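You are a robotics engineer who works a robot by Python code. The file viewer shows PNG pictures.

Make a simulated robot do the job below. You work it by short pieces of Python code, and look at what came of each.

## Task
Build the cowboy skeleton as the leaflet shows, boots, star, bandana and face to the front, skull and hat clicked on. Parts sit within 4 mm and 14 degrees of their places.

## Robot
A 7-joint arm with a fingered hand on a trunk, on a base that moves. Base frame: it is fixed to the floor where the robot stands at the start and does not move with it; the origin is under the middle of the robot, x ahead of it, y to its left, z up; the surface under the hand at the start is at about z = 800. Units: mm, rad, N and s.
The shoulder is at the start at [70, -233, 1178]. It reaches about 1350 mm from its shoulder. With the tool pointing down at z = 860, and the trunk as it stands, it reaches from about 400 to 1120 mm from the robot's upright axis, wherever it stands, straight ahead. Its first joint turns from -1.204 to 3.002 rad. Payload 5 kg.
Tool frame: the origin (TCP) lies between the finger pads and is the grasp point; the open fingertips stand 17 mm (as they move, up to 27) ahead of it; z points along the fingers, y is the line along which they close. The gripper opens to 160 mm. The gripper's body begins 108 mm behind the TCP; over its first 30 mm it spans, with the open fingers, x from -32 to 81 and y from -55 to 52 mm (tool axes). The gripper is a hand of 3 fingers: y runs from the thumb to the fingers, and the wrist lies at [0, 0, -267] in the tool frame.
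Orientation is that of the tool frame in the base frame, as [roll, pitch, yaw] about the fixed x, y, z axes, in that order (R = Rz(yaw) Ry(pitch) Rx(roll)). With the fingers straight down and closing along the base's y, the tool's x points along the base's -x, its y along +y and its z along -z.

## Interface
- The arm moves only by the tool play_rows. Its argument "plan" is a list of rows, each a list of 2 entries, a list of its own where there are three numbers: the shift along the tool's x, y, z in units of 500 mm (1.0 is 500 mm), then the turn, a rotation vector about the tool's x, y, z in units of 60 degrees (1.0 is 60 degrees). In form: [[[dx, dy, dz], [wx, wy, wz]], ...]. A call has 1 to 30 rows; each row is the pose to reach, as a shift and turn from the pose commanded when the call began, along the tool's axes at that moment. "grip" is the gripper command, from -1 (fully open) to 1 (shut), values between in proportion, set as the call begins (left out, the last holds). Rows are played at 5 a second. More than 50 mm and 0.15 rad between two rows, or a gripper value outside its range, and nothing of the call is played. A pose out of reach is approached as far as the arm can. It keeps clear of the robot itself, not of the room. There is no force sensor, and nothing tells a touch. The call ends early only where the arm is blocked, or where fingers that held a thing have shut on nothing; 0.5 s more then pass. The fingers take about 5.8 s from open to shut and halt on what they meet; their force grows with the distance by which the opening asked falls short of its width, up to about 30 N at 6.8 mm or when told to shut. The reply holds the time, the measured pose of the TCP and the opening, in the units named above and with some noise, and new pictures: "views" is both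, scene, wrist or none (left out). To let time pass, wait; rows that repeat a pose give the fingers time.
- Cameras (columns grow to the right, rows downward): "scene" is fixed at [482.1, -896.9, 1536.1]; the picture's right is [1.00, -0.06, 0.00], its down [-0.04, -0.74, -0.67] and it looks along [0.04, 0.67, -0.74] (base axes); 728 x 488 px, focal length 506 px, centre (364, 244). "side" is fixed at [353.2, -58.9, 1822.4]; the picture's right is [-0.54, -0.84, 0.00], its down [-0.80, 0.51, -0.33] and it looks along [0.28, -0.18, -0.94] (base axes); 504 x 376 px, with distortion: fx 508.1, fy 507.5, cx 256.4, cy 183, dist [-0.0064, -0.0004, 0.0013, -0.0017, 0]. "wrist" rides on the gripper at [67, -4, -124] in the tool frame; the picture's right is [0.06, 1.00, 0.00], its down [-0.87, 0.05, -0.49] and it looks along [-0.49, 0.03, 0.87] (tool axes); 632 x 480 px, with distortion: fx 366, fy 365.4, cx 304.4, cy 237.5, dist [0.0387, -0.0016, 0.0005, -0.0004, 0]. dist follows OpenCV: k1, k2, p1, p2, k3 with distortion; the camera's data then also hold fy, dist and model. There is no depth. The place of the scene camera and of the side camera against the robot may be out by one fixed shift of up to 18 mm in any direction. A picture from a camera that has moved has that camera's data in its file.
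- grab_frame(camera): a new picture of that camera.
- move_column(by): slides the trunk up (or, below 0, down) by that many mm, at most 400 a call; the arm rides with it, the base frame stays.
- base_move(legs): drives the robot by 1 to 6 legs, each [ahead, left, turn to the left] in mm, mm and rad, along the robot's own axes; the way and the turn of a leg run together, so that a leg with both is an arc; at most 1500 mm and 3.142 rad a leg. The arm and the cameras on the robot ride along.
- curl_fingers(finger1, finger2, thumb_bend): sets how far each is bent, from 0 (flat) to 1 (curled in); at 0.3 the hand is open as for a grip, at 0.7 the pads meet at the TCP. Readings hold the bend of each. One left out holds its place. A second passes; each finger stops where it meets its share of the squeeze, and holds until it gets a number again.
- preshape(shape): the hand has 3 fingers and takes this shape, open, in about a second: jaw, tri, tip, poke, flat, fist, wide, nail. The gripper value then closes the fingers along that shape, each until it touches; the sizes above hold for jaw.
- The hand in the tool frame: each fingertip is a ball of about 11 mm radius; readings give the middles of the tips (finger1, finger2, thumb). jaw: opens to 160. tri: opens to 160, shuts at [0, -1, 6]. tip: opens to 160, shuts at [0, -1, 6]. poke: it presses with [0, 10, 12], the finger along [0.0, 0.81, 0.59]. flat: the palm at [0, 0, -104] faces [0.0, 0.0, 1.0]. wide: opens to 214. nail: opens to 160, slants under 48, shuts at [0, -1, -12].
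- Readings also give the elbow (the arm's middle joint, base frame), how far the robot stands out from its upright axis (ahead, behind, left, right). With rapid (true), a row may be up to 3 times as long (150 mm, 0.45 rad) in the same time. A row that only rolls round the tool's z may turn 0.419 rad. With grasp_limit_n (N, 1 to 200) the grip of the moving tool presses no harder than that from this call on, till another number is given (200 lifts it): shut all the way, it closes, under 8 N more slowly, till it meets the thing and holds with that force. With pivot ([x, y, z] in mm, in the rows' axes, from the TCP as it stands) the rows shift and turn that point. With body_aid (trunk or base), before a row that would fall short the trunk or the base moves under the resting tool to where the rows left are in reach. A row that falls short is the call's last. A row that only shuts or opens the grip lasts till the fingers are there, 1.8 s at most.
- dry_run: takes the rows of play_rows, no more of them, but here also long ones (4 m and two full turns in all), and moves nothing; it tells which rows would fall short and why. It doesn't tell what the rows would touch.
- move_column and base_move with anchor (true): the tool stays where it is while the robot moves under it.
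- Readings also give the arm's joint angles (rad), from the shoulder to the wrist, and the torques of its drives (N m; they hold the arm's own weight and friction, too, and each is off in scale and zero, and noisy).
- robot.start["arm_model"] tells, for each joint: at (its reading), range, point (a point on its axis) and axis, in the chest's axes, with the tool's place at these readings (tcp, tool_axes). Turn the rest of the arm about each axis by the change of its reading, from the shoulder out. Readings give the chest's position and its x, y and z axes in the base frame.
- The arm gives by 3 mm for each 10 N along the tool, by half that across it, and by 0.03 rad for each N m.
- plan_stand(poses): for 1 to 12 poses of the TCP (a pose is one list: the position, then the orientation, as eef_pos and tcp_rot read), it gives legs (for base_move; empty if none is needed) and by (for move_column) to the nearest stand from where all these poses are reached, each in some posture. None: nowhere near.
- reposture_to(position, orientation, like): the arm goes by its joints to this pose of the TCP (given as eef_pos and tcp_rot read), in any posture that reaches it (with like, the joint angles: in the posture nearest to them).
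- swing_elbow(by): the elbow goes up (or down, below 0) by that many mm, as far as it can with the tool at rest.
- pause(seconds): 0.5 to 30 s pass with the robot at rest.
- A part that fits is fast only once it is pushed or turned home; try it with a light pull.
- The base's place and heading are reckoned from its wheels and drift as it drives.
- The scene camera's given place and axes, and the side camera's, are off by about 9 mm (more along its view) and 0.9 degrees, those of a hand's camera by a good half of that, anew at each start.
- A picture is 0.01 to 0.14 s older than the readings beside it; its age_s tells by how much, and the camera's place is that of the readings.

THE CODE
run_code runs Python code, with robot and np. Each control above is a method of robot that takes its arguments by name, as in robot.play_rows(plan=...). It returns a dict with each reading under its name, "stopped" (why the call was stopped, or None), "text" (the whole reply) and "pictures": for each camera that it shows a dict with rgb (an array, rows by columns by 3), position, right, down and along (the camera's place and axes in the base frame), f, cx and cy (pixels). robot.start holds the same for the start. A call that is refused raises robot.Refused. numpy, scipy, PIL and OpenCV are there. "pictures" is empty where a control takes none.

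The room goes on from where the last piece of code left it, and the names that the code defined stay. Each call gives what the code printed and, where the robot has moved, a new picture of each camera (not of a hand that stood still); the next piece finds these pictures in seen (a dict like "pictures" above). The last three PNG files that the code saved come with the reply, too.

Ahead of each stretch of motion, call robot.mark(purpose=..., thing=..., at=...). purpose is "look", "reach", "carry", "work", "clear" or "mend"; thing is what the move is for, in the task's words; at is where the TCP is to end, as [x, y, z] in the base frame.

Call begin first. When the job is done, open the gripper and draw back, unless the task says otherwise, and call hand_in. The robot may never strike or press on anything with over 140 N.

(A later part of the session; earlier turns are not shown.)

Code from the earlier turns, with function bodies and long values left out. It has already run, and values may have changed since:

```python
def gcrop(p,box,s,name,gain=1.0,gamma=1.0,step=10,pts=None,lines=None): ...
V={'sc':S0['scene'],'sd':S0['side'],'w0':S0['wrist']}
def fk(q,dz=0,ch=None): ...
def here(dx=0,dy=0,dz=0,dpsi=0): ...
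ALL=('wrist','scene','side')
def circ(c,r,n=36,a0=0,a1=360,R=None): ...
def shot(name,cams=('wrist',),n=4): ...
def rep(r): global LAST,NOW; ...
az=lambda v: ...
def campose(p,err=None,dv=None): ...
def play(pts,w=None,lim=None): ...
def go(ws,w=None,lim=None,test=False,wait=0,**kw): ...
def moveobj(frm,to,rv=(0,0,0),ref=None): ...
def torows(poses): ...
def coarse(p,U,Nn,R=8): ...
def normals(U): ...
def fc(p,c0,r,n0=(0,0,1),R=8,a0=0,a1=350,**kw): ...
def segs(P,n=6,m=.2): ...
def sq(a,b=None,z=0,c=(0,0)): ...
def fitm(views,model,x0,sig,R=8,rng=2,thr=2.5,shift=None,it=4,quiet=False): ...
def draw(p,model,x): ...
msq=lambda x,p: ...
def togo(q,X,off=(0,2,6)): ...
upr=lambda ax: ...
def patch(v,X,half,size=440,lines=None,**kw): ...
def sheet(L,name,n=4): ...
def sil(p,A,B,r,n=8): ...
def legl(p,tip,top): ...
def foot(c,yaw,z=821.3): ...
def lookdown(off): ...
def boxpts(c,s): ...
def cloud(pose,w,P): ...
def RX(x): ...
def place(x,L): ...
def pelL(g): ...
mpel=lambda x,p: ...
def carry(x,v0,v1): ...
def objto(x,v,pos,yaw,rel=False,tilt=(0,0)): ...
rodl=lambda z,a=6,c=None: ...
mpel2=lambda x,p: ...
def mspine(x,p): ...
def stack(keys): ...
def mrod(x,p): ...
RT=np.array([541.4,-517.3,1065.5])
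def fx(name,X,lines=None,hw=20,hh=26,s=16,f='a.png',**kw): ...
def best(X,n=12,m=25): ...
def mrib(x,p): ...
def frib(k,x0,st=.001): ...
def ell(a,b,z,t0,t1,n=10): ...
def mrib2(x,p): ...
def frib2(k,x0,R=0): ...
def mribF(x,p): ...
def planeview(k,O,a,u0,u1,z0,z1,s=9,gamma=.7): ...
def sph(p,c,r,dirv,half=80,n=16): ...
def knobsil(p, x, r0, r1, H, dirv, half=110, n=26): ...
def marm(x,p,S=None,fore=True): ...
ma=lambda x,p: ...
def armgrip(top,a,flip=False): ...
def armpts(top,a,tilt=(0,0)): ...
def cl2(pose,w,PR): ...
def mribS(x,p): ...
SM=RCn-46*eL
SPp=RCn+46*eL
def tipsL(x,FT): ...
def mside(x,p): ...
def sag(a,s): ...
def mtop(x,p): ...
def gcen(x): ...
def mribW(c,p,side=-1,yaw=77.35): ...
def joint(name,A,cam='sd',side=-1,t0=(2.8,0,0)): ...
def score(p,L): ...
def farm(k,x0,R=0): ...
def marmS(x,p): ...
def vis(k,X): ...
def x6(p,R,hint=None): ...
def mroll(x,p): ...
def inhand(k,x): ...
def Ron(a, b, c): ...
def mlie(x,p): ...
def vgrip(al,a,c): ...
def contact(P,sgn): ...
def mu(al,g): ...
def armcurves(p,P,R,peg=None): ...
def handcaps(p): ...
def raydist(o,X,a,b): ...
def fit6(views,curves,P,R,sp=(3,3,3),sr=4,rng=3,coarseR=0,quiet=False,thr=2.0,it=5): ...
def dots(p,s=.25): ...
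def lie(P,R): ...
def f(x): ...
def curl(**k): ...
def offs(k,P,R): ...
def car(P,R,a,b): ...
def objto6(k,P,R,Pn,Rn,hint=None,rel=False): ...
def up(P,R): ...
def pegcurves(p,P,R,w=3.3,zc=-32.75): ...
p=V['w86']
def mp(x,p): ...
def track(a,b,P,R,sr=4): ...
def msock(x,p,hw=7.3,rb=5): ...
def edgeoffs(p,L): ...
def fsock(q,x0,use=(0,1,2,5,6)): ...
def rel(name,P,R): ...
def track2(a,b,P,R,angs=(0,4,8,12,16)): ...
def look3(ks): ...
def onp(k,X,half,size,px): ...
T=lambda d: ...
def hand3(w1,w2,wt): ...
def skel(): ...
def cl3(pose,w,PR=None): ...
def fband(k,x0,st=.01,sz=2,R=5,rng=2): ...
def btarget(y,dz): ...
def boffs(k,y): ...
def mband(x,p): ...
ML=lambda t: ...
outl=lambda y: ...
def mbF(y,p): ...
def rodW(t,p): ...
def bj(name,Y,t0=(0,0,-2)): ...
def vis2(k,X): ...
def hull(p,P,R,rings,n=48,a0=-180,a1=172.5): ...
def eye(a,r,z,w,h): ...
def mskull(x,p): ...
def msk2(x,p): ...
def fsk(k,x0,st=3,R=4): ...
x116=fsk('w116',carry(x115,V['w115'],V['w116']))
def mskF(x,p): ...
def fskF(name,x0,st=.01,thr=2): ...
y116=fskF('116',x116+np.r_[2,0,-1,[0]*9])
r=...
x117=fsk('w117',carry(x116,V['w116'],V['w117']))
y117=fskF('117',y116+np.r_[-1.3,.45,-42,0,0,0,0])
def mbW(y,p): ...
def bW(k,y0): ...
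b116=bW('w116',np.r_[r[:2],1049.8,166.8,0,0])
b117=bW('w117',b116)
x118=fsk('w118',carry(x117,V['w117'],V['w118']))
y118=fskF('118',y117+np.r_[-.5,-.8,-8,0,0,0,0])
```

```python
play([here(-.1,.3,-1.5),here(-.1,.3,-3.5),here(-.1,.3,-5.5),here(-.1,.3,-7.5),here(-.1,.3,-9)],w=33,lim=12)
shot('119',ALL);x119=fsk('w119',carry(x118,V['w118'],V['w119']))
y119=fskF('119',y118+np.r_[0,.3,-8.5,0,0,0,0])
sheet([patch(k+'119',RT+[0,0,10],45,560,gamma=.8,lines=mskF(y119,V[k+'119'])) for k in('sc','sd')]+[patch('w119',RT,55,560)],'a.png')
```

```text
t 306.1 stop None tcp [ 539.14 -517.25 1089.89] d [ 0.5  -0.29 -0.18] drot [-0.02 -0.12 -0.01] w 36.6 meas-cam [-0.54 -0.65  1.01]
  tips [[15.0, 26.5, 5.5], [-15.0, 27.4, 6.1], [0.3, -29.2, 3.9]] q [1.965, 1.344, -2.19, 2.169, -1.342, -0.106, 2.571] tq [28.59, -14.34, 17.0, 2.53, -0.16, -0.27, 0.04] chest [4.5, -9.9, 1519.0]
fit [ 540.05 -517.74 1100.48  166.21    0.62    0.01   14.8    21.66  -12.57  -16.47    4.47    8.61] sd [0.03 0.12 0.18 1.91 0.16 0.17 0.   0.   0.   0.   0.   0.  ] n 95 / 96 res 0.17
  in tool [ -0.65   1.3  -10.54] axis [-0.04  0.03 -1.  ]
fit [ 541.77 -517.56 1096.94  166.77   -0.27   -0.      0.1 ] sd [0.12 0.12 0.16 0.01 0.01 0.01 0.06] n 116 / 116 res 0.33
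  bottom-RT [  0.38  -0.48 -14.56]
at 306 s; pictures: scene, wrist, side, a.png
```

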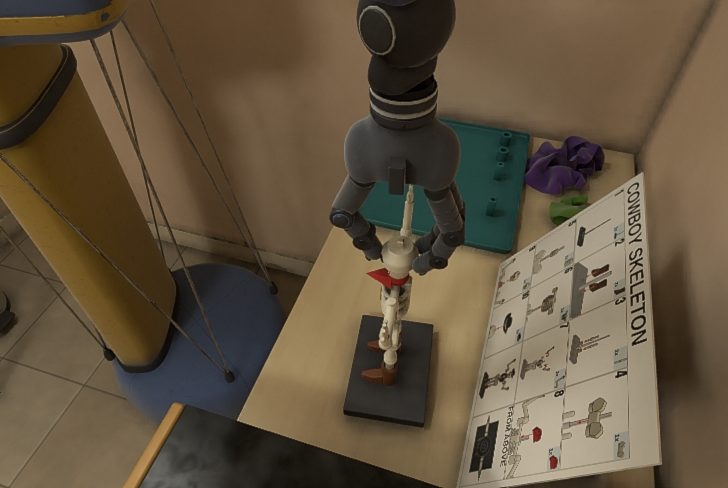

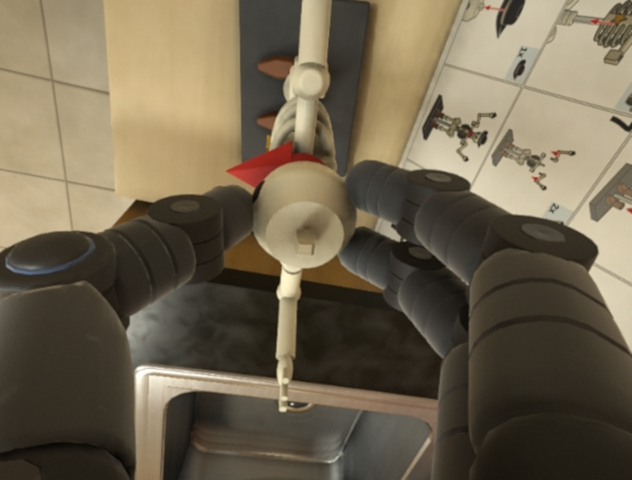

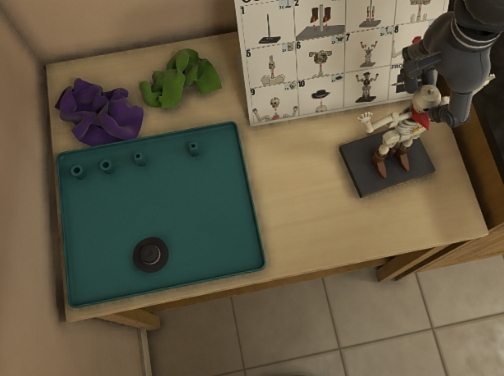

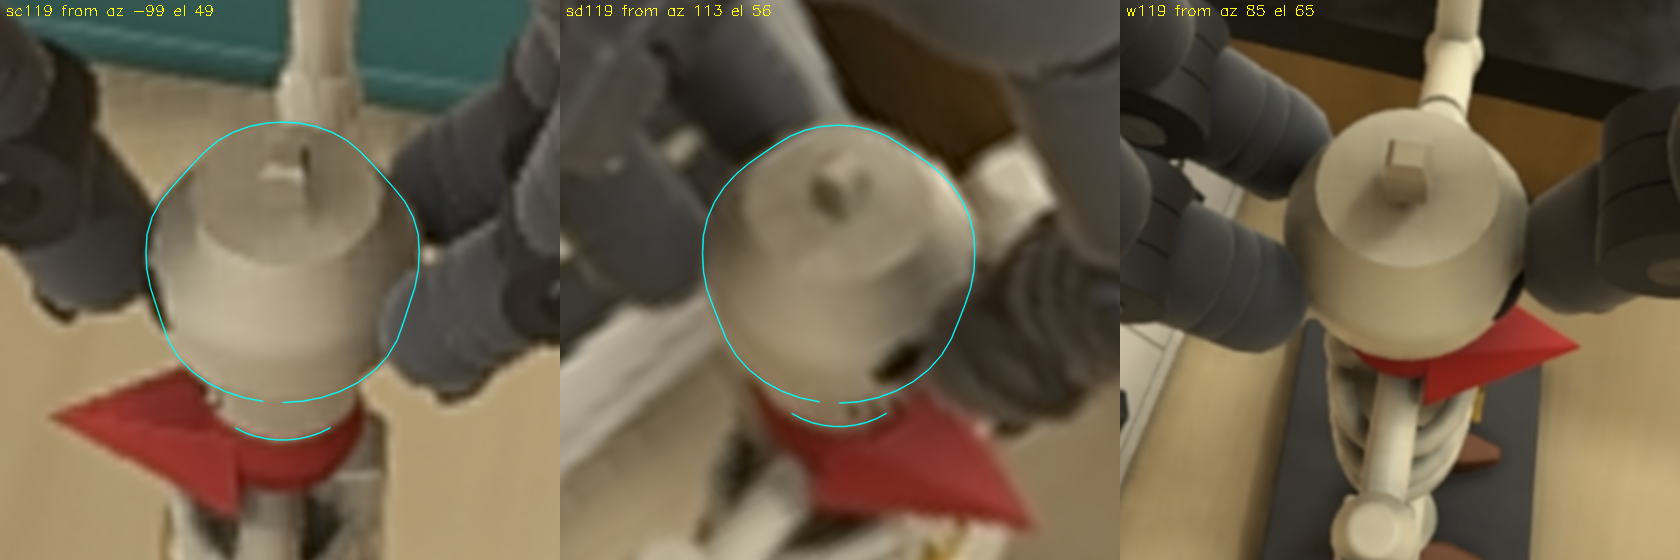

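```python
robot.mark(purpose='work',thing='skull',at=list(here(dz=-3)[:3]))
play([here(0,.1,-z) for z in(1.3,2.6,3.9,5.2,6.5,6.5)])
shot('120',ALL);x120=fsk('w120',carry(x119,V['w119'],V['w120']))
y120=fskF('120',y119+np.r_[0,0,-2.5,0,0,0,0])
sheet([patch(k+'120',RT+[0,0,10],45,560,gamma=.8,lines=mskF(y120,V[k+'120'])) for k in('sc','sd')]+[patch('w120',RT,55,560)],'a.png')
```

```text
t 307.5 stop None tcp [ 538.61 -517.99 1087.47] d [-0.03 -1.14  3.91] drot [-0.09 -0.09  0.02] w 36.8 meas-cam [ 0.59  2.19 -0.07]
  tips [[14.8, 27.6, 4.7], [-15.1, 27.0, 6.3], [0.3, -29.2, 3.9]] q [1.957, 1.342, -2.189, 2.166, -1.335, -0.112, 2.569] tq [22.58, -15.45, 13.06, 1.36, 1.09, -0.28, -0.07] chest [2.9, -8.7, 1518.1]
fit [ 539.13 -518.45 1098.9   165.53    0.01   -0.21   14.8    21.66  -12.57  -16.47    4.47    8.61] sd [0.03 0.12 0.18 1.93 0.17 0.17 0.   0.   0.   0.   0.   0.  ] n 93 / 96 res 0.22
  in tool [ -0.74   0.93 -11.39] axis [-0.04  0.03 -1.  ]
fit [ 541.43 -516.99 1095.72  166.77   -0.27   -0.      0.11] sd [0.12 0.12 0.15 0.01 0.01 0.01 0.06] n 116 / 116 res 0.28
  bottom-RT [  0.03   0.09 -15.78]
at 308 s; pictures: scene, wrist, side, a.png
```

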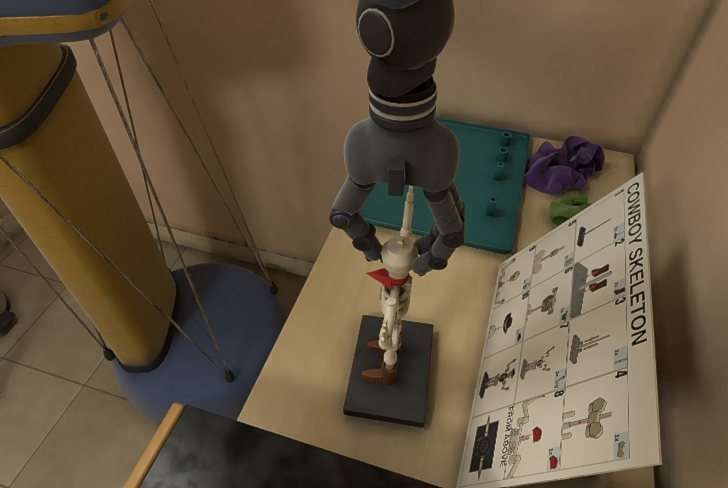

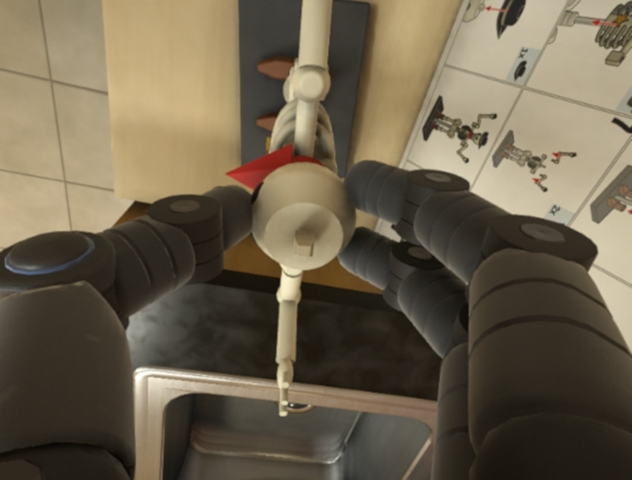

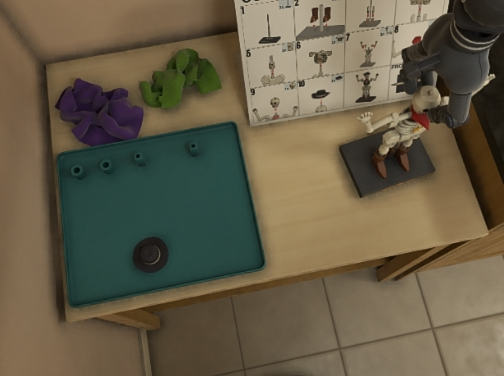

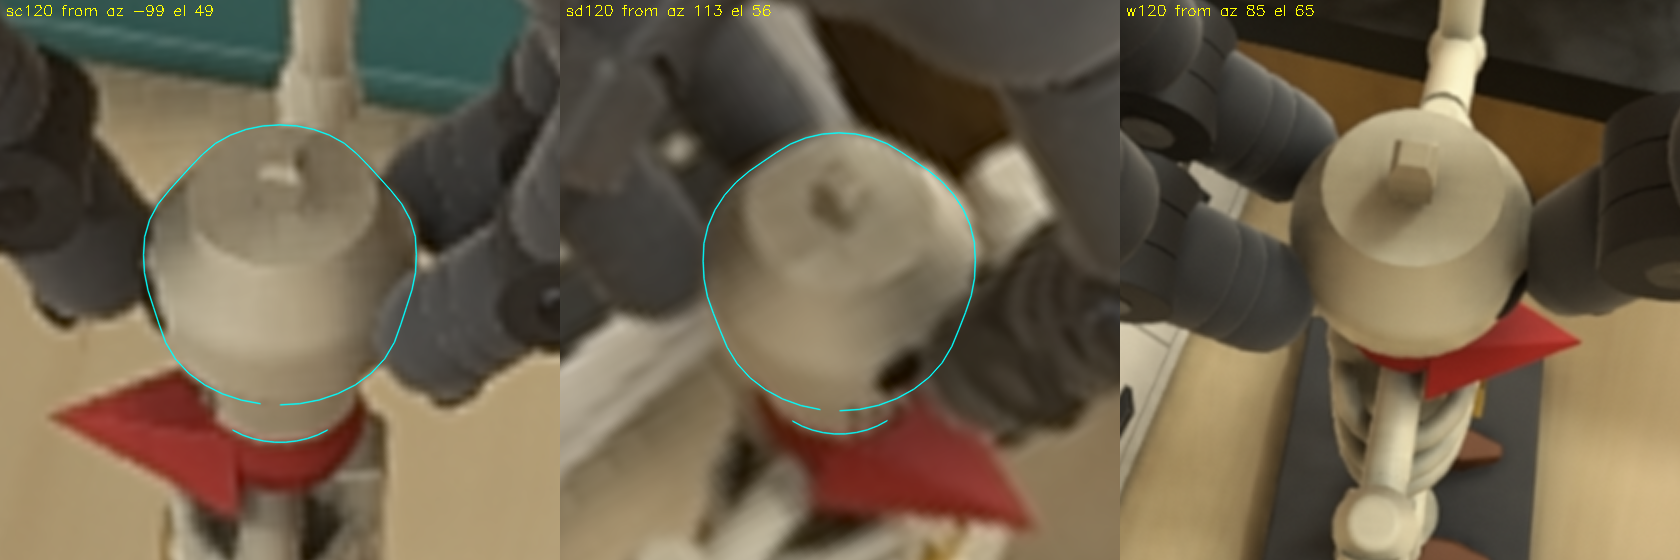

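```python
play([here(0,0,-z) for z in(0.5,1.5,2.5,3.2)],w=30,lim=20)
shot('121',ALL);x121=fsk('w121',carry(x120,V['w120'],V['w121']))
y121=fskF('121',y120)
for k in('119','120','121'):y=fitm([V['sc'+k],V['sd'+k]],lambda y,p:mbF(y,p)[:2],np.r_[RT[:2],1048,167.3,0,0],[1,1,4,5,.01,.01],R=0,rng=2.5)
sheet([patch(k+'121',RT+[0,0,10],45,560,gamma=.8,lines=mskF(y121,V[k+'121'])) for k in('sc','sd')]+[patch('w121',RT,55,560)],'a.png')
```

```text
t 308.5 stop None tcp [ 538.64 -517.98 1086.97] d [-0.   -1.13  6.61] drot [-0.08 -0.05  0.02] w 36.8 meas-cam [ 0.66  2.28 -0.07]
  tips [[15.4, 26.3, 5.2], [-15.2, 26.6, 5.7], [0.3, -29.2, 3.9]] q [1.955, 1.34, -2.189, 2.164, -1.335, -0.112, 2.567] tq [21.28, -14.38, 11.86, 1.1, 1.66, -0.49, -0.05] chest [2.4, -8.5, 1518.1]
fit [ 539.05 -518.19 1099.3   166.35   -0.15   -0.06   14.8    21.66  -12.57  -16.47    4.47    8.61] sd [0.03 0.13 0.19 1.95 0.17 0.17 0.   0.   0.   0.   0.   0.  ] n 93 / 96 res 0.27
  in tool [ -0.55   0.79 -12.3 ] axis [-0.03  0.03 -1.  ]
fit [ 541.49 -517.03 1095.71  166.77   -0.27   -0.      0.11] sd [0.12 0.12 0.15 0.01 0.01 0.01 0.06] n 116 / 116 res 0.31
  bottom-RT [  0.09   0.05 -15.79]
fit [ 540.61 -517.09 1048.86  166.76    0.     -0.  ] sd [0.23 0.37 0.19 0.86 0.01 0.01] n 48 / 48 res 0.09
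fit [ 540.73 -516.96 1048.75  167.02    0.      0.  ] sd [0.23 0.38 0.19 0.87 0.01 0.01] n 48 / 48 res 0.09
fit [ 540.71 -516.98 1048.76  166.98    0.      0.  ] sd [0.23 0.37 0.19 0.86 0.01 0.01] n 48 / 48 res 0.09
at 309 s; pictures: scene, wrist, side, a.png
```

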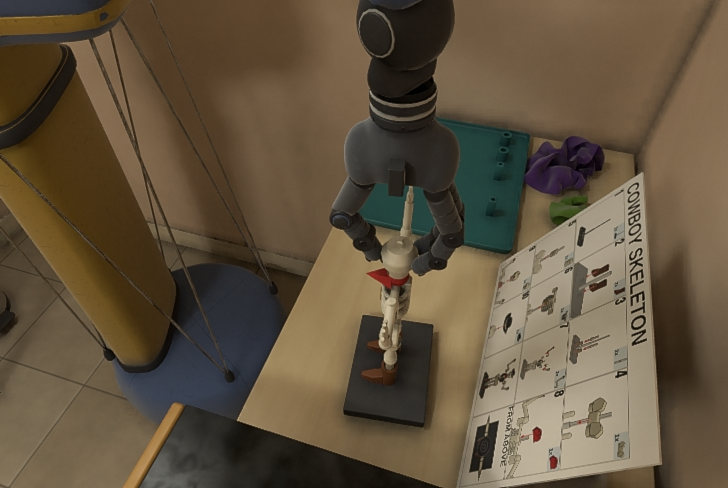

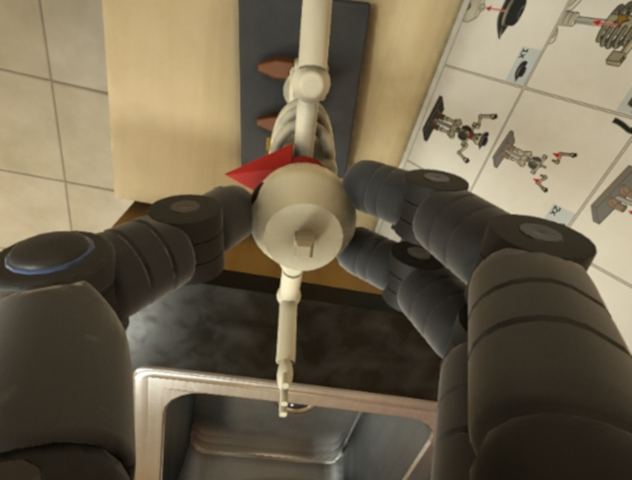

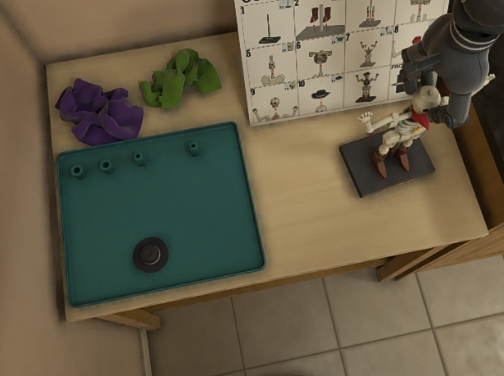

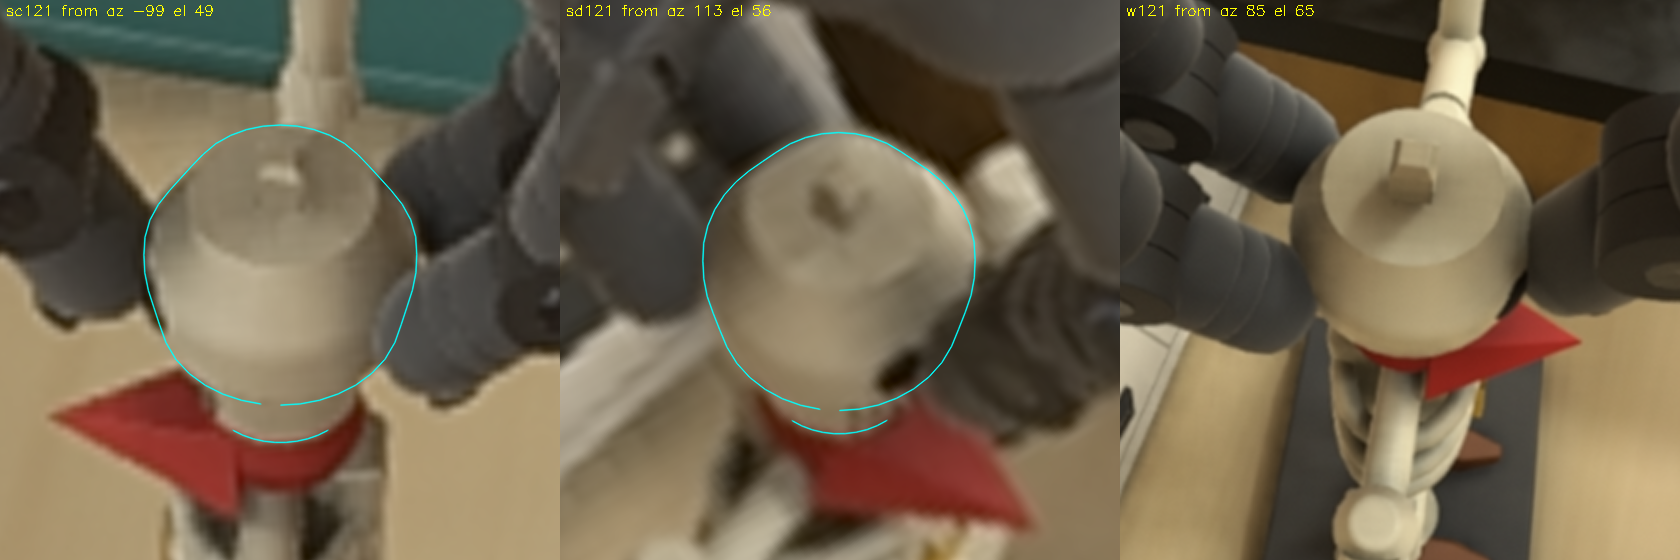

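```python
play([here(0,0,z) for z in(2,4.8,7.2)])
shot('122',ALL);x122=fsk('w122',carry(x121,V['w121'],V['w122']));y122=fskF('122',y121)
play([here(0,0,z) for z in(0.3,1,2,3)],w=35.5,lim=3)
shot('123',ALL);x123=fsk('w123',carry(x122,V['w122'],V['w123']));y123=fskF('123',y122)
for k in('122','123'):y=fitm([V['sc'+k],V['sd'+k]],lambda y,p:mbF(y,p)[:2],np.r_[RT[:2],1048,167.3,0,0],[1,1,4,5,.01,.01],R=0,rng=2.5)
sheet([patch(k+'123',RT+[0,0,10],45,560,gamma=.8,lines=mskF(y121,V[k+'123'])) for k in('sc','sd')]+[patch('w123',RT,55,560)],'a.png')
```

```text
t 309.3 stop None tcp [ 538.79 -518.13 1087.89] d [ 0.15 -1.27  0.33] drot [-0.01  0.01  0.01] w 36.1 meas-cam [ 0.61  2.23 -0.09]
  tips [[15.0, 25.6, 6.0], [-14.7, 26.4, 4.9], [0.3, -29.2, 3.9]] q [1.955, 1.344, -2.183, 2.168, -1.339, -0.108, 2.569] tq [29.07, -15.24, 17.39, 1.53, 0.39, -0.84, -0.06] chest [4.1, -9.6, 1519.0]
fit [ 539.13 -518.29 1099.37  166.75    0.01   -0.08   14.8    21.66  -12.57  -16.47    4.47    8.61] sd [0.03 0.13 0.19 1.97 0.17 0.17 0.   0.   0.   0.   0.   0.  ] n 92 / 96 res 0.26
  in tool [ -0.48   0.67 -11.45] axis [-0.03  0.03 -1.  ]
fit [ 541.48 -517.04 1095.78  166.77   -0.27   -0.      0.14] sd [0.13 0.12 0.16 0.01 0.01 0.01 0.06] n 116 / 116 res 0.29
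  bottom-RT [  0.08   0.04 -15.72]
t 310.4 stop None tcp [ 538.02 -518.21 1089.61] d [-0.62 -1.35 -0.96] drot [ 0.04 -0.13 -0.04] w 36.1 meas-cam [ 1.48  1.51 -0.21]
  tips [[14.5, 27.6, 5.8], [-15.7, 28.1, 6.4], [-1.0, -31.6, 4.4]] q [1.957, 1.347, -2.18, 2.171, -1.344, -0.108, 2.571] tq [28.07, -14.12, 16.81, 2.4, -0.73, -0.38, -0.08] chest [5.8, -9.5, 1518.1]
fit [ 538.45 -518.19 1099.19  168.95    0.09   -0.07   14.8    21.66  -12.57  -16.47    4.47    8.61] sd [0.03 0.12 0.18 2.12 0.17 0.18 0.   0.   0.   0.   0.   0.  ] n 95 / 96 res 0.29
  in tool [-0.21  0.69 -9.57] axis [-0.03  0.03 -1.  ]
fit [ 541.4  -517.03 1095.81  166.77   -0.27   -0.      0.16] sd [0.12 0.12 0.15 0.01 0.01 0.01 0.06] n 116 / 116 res 0.29
  bottom-RT [  0.     0.05 -15.69]
fit [ 540.68 -517.05 1048.78  166.85    0.      0.  ] sd [0.23 0.37 0.19 0.85 0.01 0.01] n 48 / 48 res 0.08
fit [ 540.62 -517.1  1048.83  166.76    0.      0.  ] sd [0.23 0.37 0.19 0.85 0.01 0.01] n 48 / 48 res 0.08
at 310 s; pictures: scene, wrist, side, a.png
```

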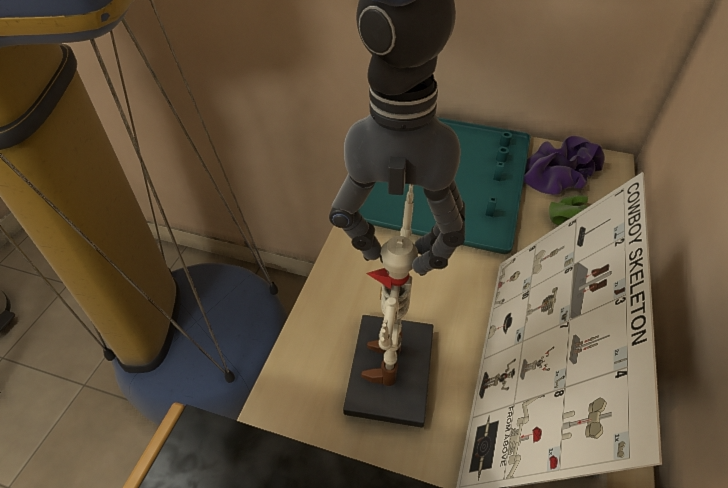

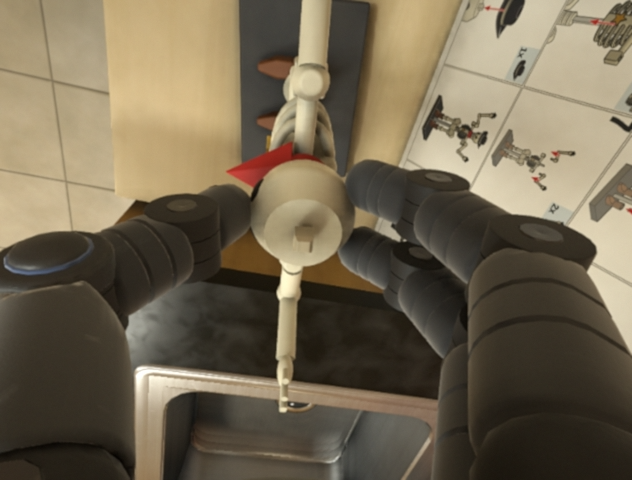

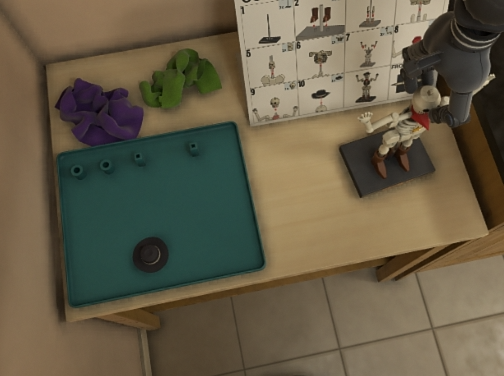

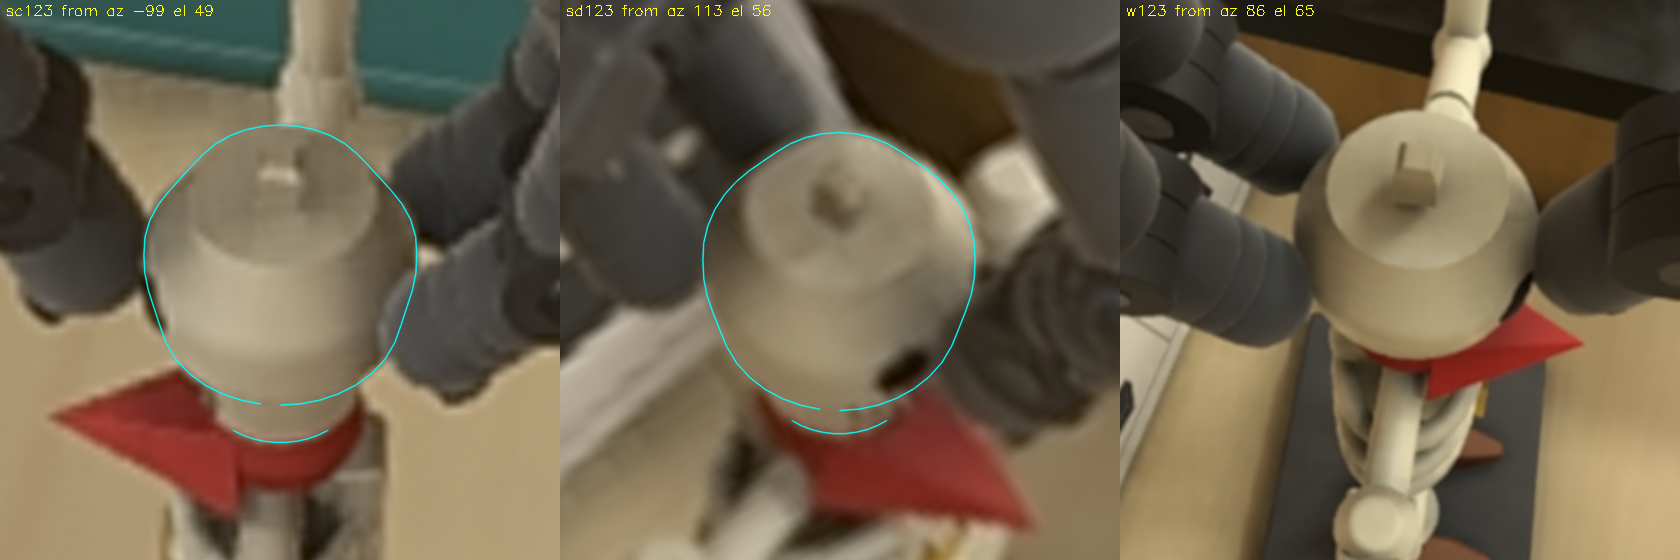

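```python
def force(dt,q=None):
    q=np.array(LAST['joint angles'] if q is None else q);P,R,pt,ax=fk(q,330)
    J=np.cross(ax,P-pt)/1000;w=1/np.array([.6,.6,.4,.4,.1,.1,.05])
    return np.linalg.lstsq(J*w[:,None],np.array(dt)*w,rcond=None)[0]
t0=np.mean([[28.79,-15.55,17.32,1.79,-0.08,-0.32,-0.01],[28.59,-14.34,17.0,2.53,-0.16,-0.27,0.04],[28.4,-14.78,17.29,1.91,-0.05,-0.31,-0.07]],0)
for t in ([22.58,-15.45,13.06,1.36,1.09,-0.28,-0.07],[21.28,-14.38,11.86,1.1,1.66,-0.49,-0.05],[29.07,-15.24,17.39,1.53,0.39,-0.84,-0.06],[28.07,-14.12,16.81,2.4,-0.73,-0.38,-0.08]):print(force(t-t0))
r=robot.grab_frame(camera='wrist');print(r['text'][:600])
```

```text
[  2.77   1.75 -14.45]
[  4.48   2.11 -19.4 ]
[ 2.31 -0.41 -1.56]
[-1.19 -1.29  0.48]
taken
at 310 s; pictures: none, as the robot has not moved
```

```python
play([here(0,0,z) for z in(0,0.4,1.2,2,2.6)],w=31,lim=4)
shot('124',ALL);x124=fsk('w124',carry(x123,V['w123'],V['w124']));y124=fskF('124',y123)
print(force(np.array(LAST['joint torques'])-t0))
for k in('124',):y=fitm([V['sc'+k],V['sd'+k]],lambda y,p:mbF(y,p)[:2],np.r_[RT[:2],1048,167.3,0,0],[1,1,4,5,.01,.01],R=0,rng=2.5)
sheet([patch(k+'124',RT+[0,0,10],45,560,gamma=.8,lines=mskF(y121,V[k+'124'])) for k in('sc','sd')]+[patch('w124',RT,55,560)],'a.png')
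```

```text
t 311.7 stop None tcp [ 538.87 -518.11 1089.39] d [ 0.23 -1.25 -3.77] drot [ 0.14 -0.08 -0.  ] w 37.3 meas-cam [-0.07  0.51  0.91]
  tips [[14.9, 27.3, 6.3], [-15.7, 28.1, 6.4], [-1.0, -31.6, 4.4]] q [1.958, 1.346, -2.176, 2.171, -1.349, -0.105, 2.573] tq [29.96, -14.97, 18.56, 1.83, -0.33, -0.35, -0.07] chest [5.6, -9.8, 1518.2]
fit [ 539.   -517.84 1097.12  167.33    0.29    0.13   14.8    21.66  -12.57  -16.47    4.47    8.61] sd [0.03 0.12 0.19 2.   0.17 0.18 0.   0.   0.   0.   0.   0.  ] n 95 / 96 res 0.24
  in tool [ 0.05  0.28 -7.73] axis [-0.04  0.03 -1.  ]
fit [ 541.53 -517.06 1095.79  166.77   -0.27   -0.      0.15] sd [0.12 0.12 0.15 0.01 0.01 0.01 0.06] n 116 / 116 res 0.28
  bottom-RT [  0.14   0.02 -15.71]
[-0.35 -0.5   3.64]
fit [ 540.65 -517.12 1048.79  166.67    0.     -0.  ] sd [0.23 0.38 0.19 0.87 0.01 0.01] n 48 / 48 res 0.07
at 312 s; pictures: scene, wrist, side, a.png
```

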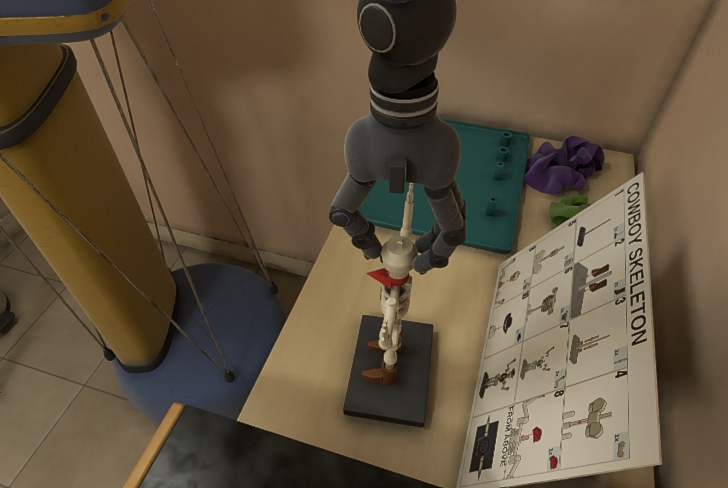

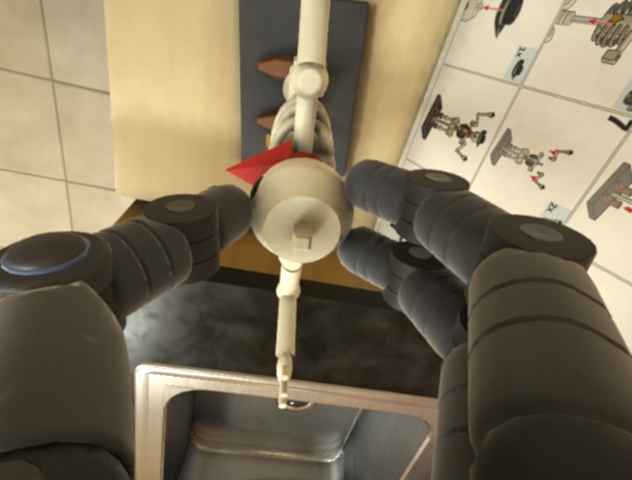

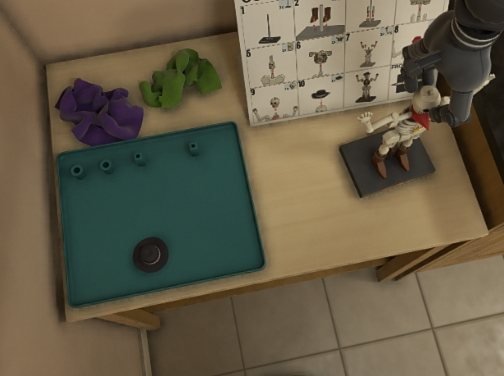

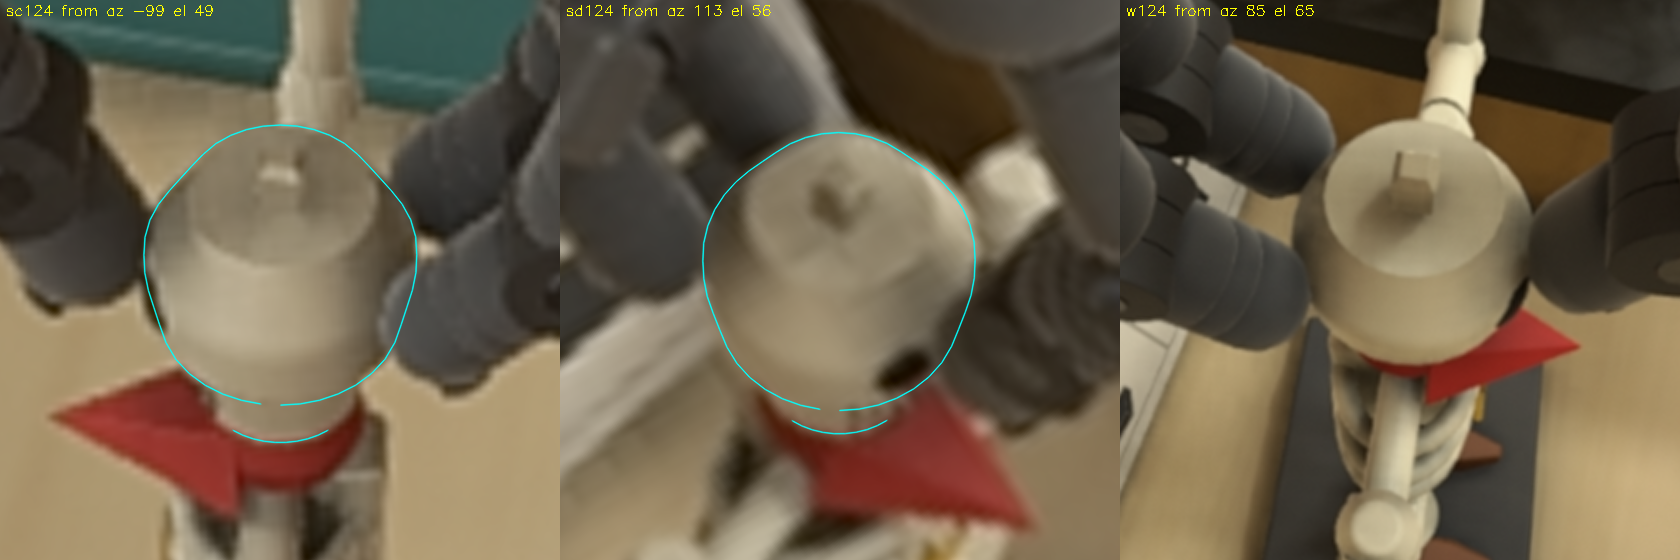

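```python
HX=np.array([635,-5,818.])
B=best(HX,40,m=30);print(B)
ks=['w102','w105','w104','w98','w0']+[k for _,k,_ in B if k not in('w102','w105','w104','w98','w0','w103','w99','w100','w101')][:5]
L=[patch(k,HX,50,420,gamma=.55) for k in ks]
V['sdH']=stack(['sd%d'%i for i in range(116,125)]);V['scH']=stack(['sc112','sc113','sc114','sc115'])
L+=[patch('sdH',HX,50,420,gamma=.55),patch('scH',HX,50,420,gamma=.55)]
sheet(L,'a.png')
p=V['w116'];gcrop(p,(400,0,520,140),7,'b.png',step=1000)
gcrop(V['sdH'],(295,60,435,120),11,'c.png',step=1000)
```

```text
[(183, 'w18', [180.0, 134.0]), (188, 'w102', [595.0, 71.0]), (189, 'w105', [588.0, 81.0]), (208, 'w19', [199.0, 150.0]), (216, 'w17', [198.0, 155.0]), (218, 'w42', [376.0, 442.0]), (230, 'w40', [366.0, 418.0]), (256, 'w3', [595.0, 221.0]), (316, 'w2', [521.0, 177.0]), (376, 'w0', [406.0, 52.0]), (376, 'w1', [406.0, 53.0]), (447, 'w11', [215.0, 416.0]), (448, 'w10', [218.0, 411.0]), (482, 'w9', [238.0, 289.0]), (517, 'w12', [182.0, 395.0]), (557, 'w5', [122.0, 291.0]), (625, 'w56', [370.0, 404.0]), (651, 'w97', [224.0, 219.0]), (656, 'w96', [266.0, 235.0]), (657, 'w93', [245.0, 278.0]), (657, 'w95', [259.0, 245.0]), (659, 'w89', [246.0, 271.0]), (659, 'w92', [245.0, 274.0]), (660, 'w90', [246.0, 272.0]), (660, 'w94', [257.0, 252.0]), (661, 'w91', [247.0, 273.0]), (664, 'w14', [174.0, 445.0]), (664, 'w88', [247.0, 272.0]), (668, 'w87', [249.0, 267.0]), (669, 'w13', [181.0, 417.0]), (674, 'w65', [336.0, 381.0]), (683, 'w38', [145.0, 405.0]), (686, 'w64', [299.0, 441.0]), (695, 'w37', [159.0, 380.0]), (698, 'w54', [323.0, 429.0]), (711, 'w16', [189.0, 425.0]), (714, 'w53', [322.0, 413.0]), (726, 'w63', [297.0, 403.0]), (730, 'w52', [318.0, 399.0]), (738, 'w39', [167.0, 391.0])]
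Traceback (most recent call last):
  File "code184", line 5, in <module>
    V['sdH']=stack(['sd%d'%i for i in range(116,125)]);V['scH']=stack(['sc112','sc113','sc114','sc115'])
                                                                ~~~~~^^^^^^^^^^^^^^^^^^^^^^^^^^^^^^^^^^^
  File "code77", line 2, in stack
    p=dict(V[keys[0]]);p['f32']=np.mean([V[k]['f32'] for k in keys],0);return p
                                         ~^^^
KeyError: 'sc115'
at 312 s; pictures: none, as the robot has not moved
```

```python
V['scH']=stack(['sc112','sc113','sc114'])
L+=[patch('sdH',HX,50,420,gamma=.55),patch('scH',HX,50,420,gamma=.55)]
sheet(L,'a.png')
p=V['w116'];gcrop(p,(400,0,520,140),7,'b.png',step=1000)
_=gcrop(V['sdH'],(295,60,435,120),11,'c.png',step=1000)
```

```text
at 312 s; pictures: a.png, b.png, c.png
```

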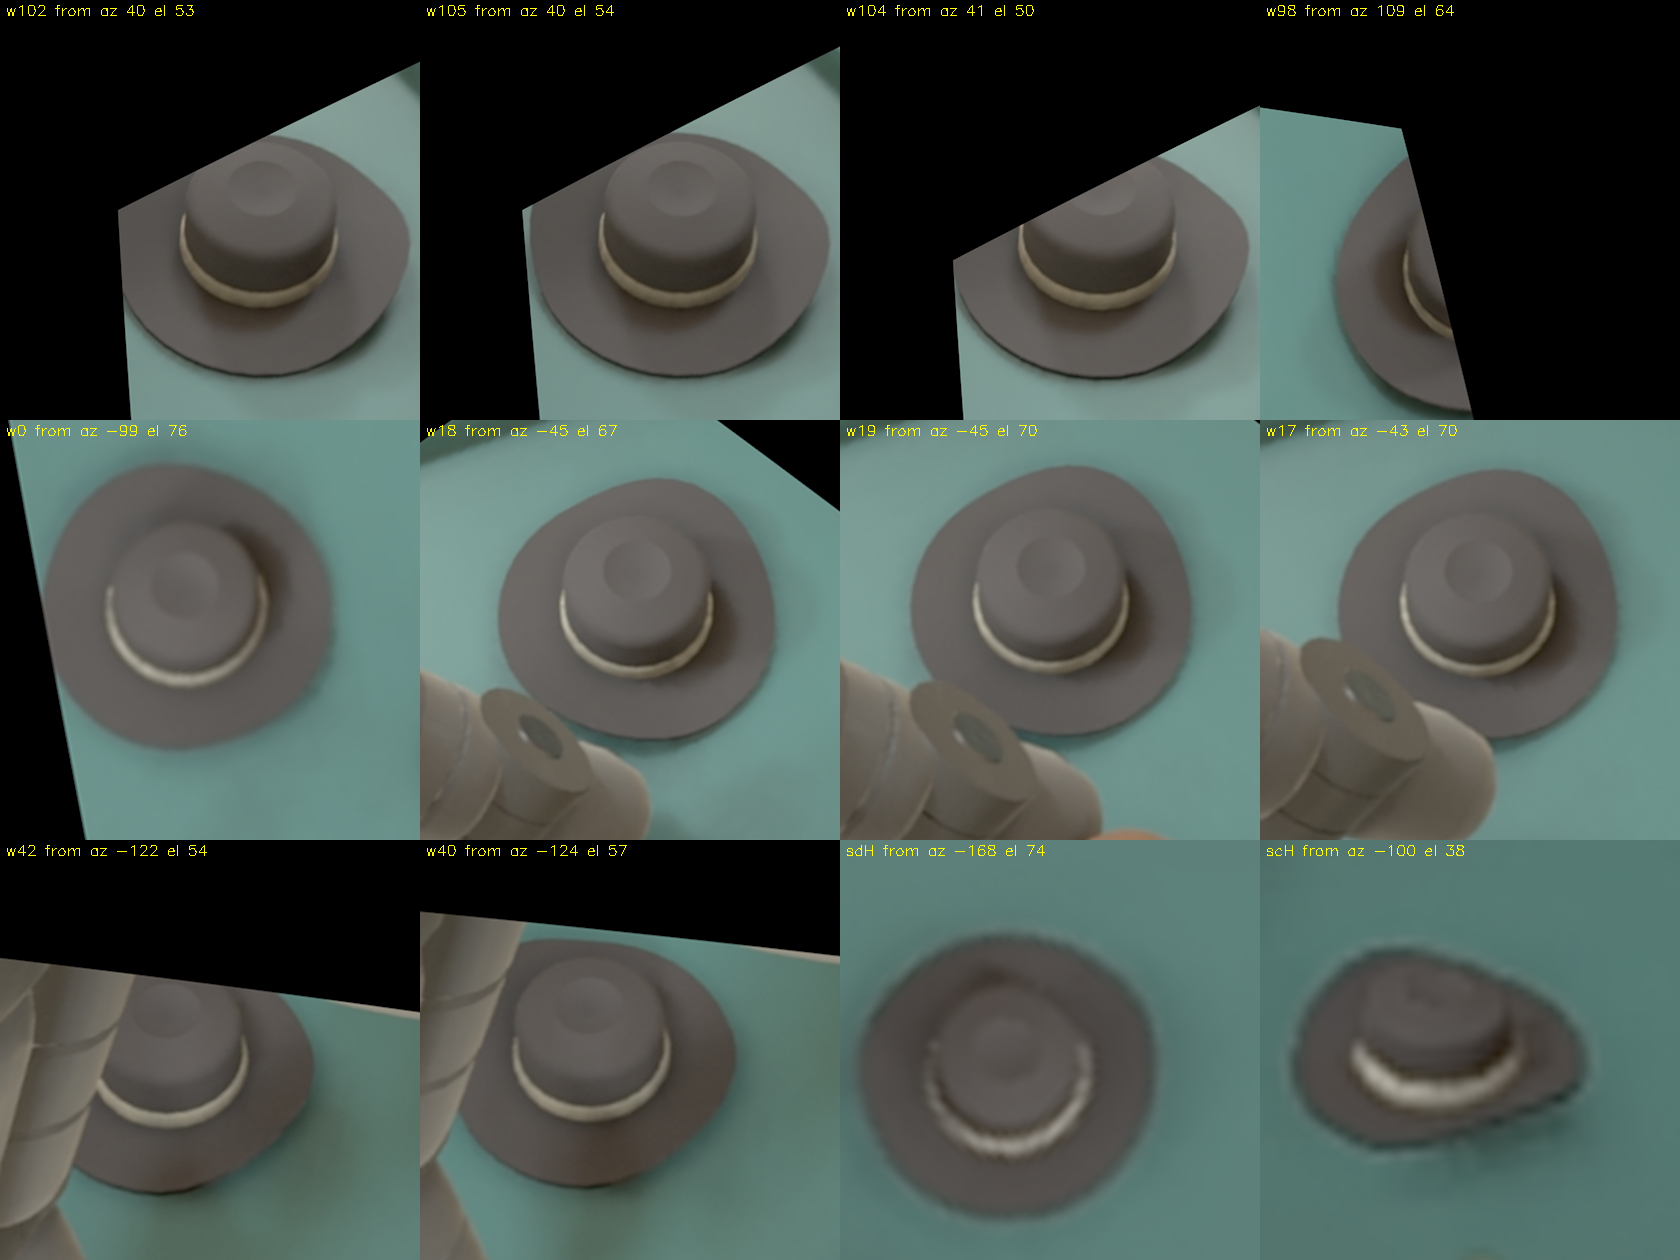

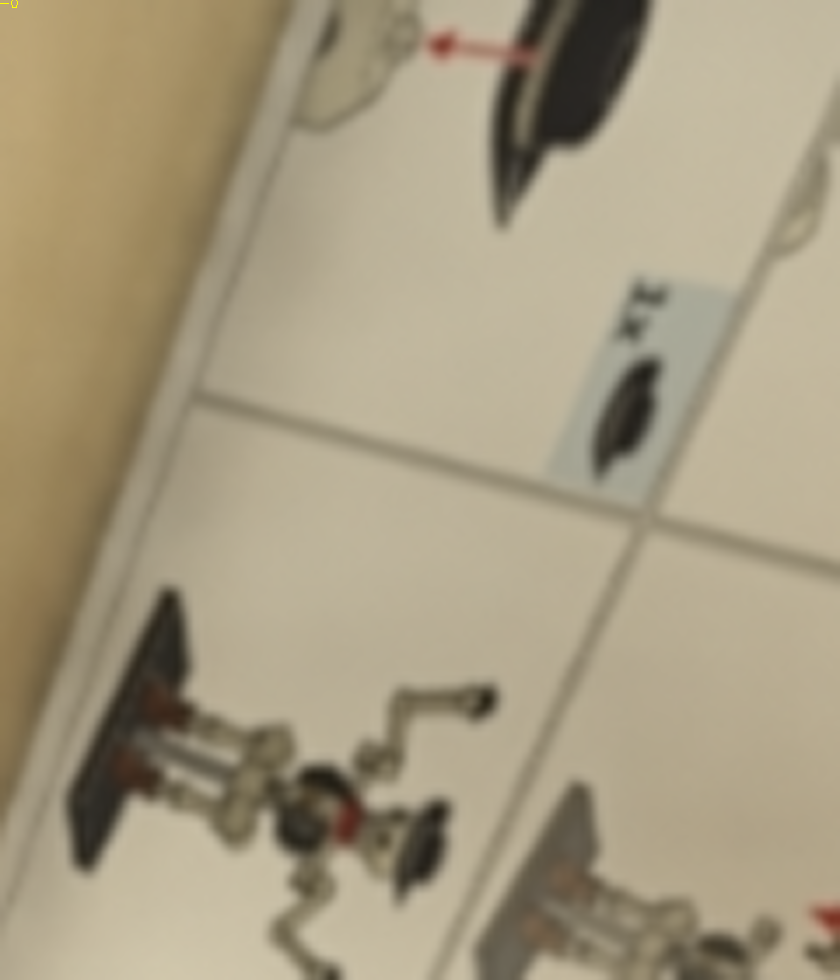

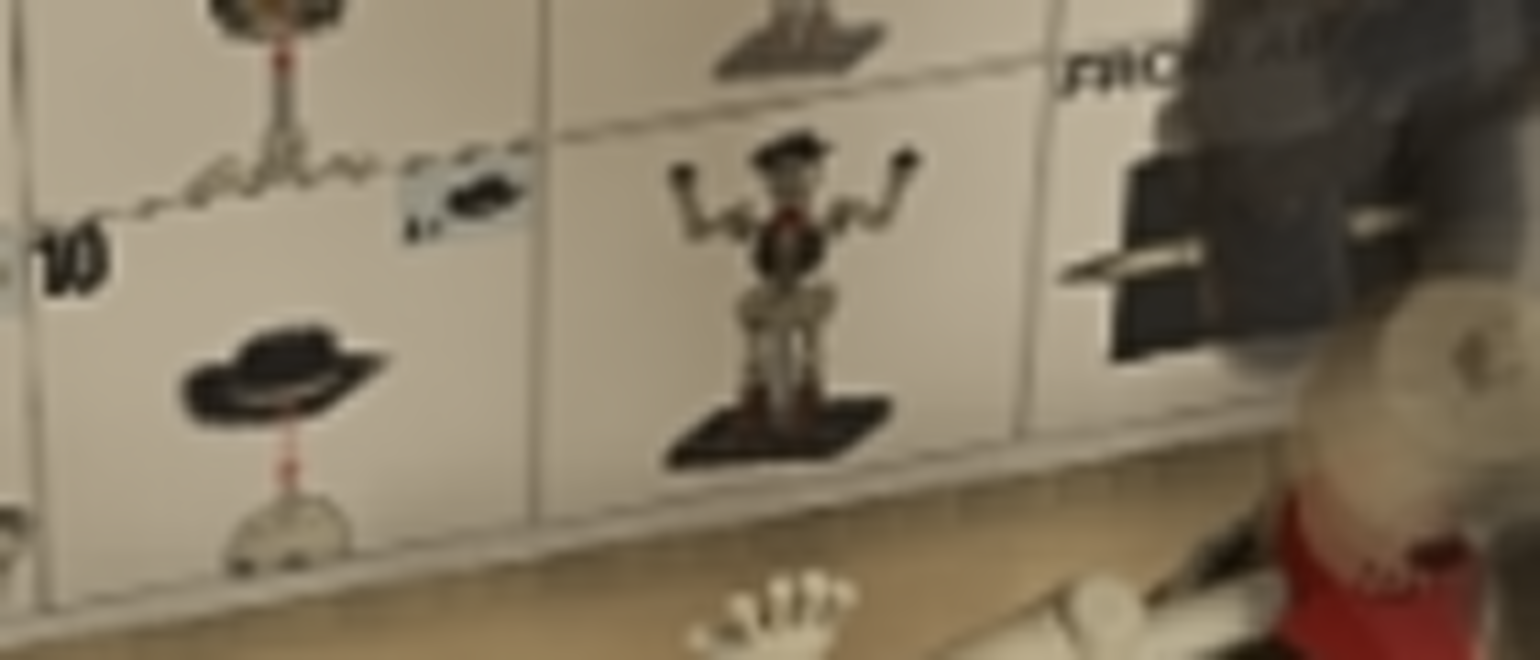

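```python
def brim(x,t0=0,t1=360,n=61,dz=0):
    a,b,z0,h,e=x[6:11];t=np.radians(np.linspace(t0,t1,n));s=np.abs(np.sin(t))
    return np.c_[a*np.cos(t),b*np.sin(t),z0+dz+h*(s*s+1e-9)**(e/2)]
def mhat(x,p):
    # x: base centre, yaw, tilt, brim(a,b,z0,h,e), band(r,zlo,zhi), dimple(r,z)
    x=np.array(x,float);x[:3]+=p.get('off',0);R=RX(x);a=az(R.T@(campose(p)[0]-x[:3]));rb,zl,zh,rd,zd=x[11:16]
    L=[brim(x,a+95,a+265,30),brim(x,a-80,a+80,28,-x[16]),circ((0,0,zl),rb,20,a-75,a+75),circ((0,0,zh),x[17],16,a-60,a+60)]
    if p['cam']=='wrist':L+=[circ((0,0,zd),rd,20,0,342)]
    return place(x,L)
H0=np.r_[640,0,806,32,0,0,34,34,1.5,7,2,18.3,2,6,8,18,1.2,17.5]
vs=[dict(V[k]) for k in('w105','w18','w19','w17','w40','w42','w3','w0','scH','sdH')]
def offs(H):
    for p in vs:
        y=fitm([p],mhat,H,np.r_[3,3,.01,[.001]*15],R=8 if 'off' not in p else 0,quiet=True,thr=1.5);p['off']=p.get('off',0)+y[:3]-H[:3]
offs(H0);print([p['off'][:2].round(1) for p in vs])
H=H0.copy()
for i in range(3):
    H=fitm(vs,mhat,H,np.r_[.01,.01,.01,8,.01,.01,2,2,.01,3,1,1,3,3,1,3,1,1],R=0,thr=1.2,it=3);offs(H)
print([p['off'][:2].round(1) for p in vs])
sheet([patch(p,H[:3]+p['off']+[0,0,8],42,420,gamma=.55,lines=mhat(H,p)) for p in vs],'a.png')
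```

```text
[array([-6.1, -1.6]), array([-6.6,  1.8]), array([-7.2,  2.8]), array([-8.,  4.]), array([-8.1,  3.6]), array([-8.4,  0.6]), array([-7.1, -2.3]), array([-9.5,  5.2]), array([-10.4,   8.2]), array([-10.7,   2.5])]
fit [639.99   0.   806.    27.32   0.    -0.    33.93  34.71   1.5    6.06   1.22  18.47   5.68   8.38   8.09  17.77   1.95  18.66] sd [0.01 0.01 0.01 0.82 0.01 0.01 0.06 0.05 0.01 0.13 0.07 0.06 0.15 0.18 0.05 0.12 0.19 0.08] n 799 / 1100 res 0.8
fit [639.98   0.   806.    20.27   0.    -0.    34.96  35.68   1.5    6.07   3.48  19.09   8.75  12.38   8.18  17.72   0.67  19.79] sd [0.01 0.01 0.01 0.68 0.01 0.01 0.04 0.05 0.01 0.13 0.23 0.06 0.15 0.16 0.05 0.12 0.15 0.07] n 836 / 1100 res 0.63
fit [639.97  -0.   806.    20.53   0.    -0.    35.75  35.6    1.5    6.93   3.79  19.24   9.86  11.5    8.53  16.88   1.03  19.62] sd [0.01 0.01 0.01 0.63 0.01 0.01 0.05 0.04 0.01 0.12 0.2  0.06 0.17 0.18 0.05 0.12 0.14 0.07] n 868 / 1100 res 0.63
[array([-5.6, -1.4]), array([-9.6,  2.1]), array([-13. ,   3.8]), array([-11.3,   4.4]), array([-10. ,   4.5]), array([-11.9,   2.8]), array([-9.9,  0.2]), array([-9.4,  4.5]), array([-10.8,   4.8]), array([-10.1,   3.9])]
at 312 s; pictures: a.png
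```

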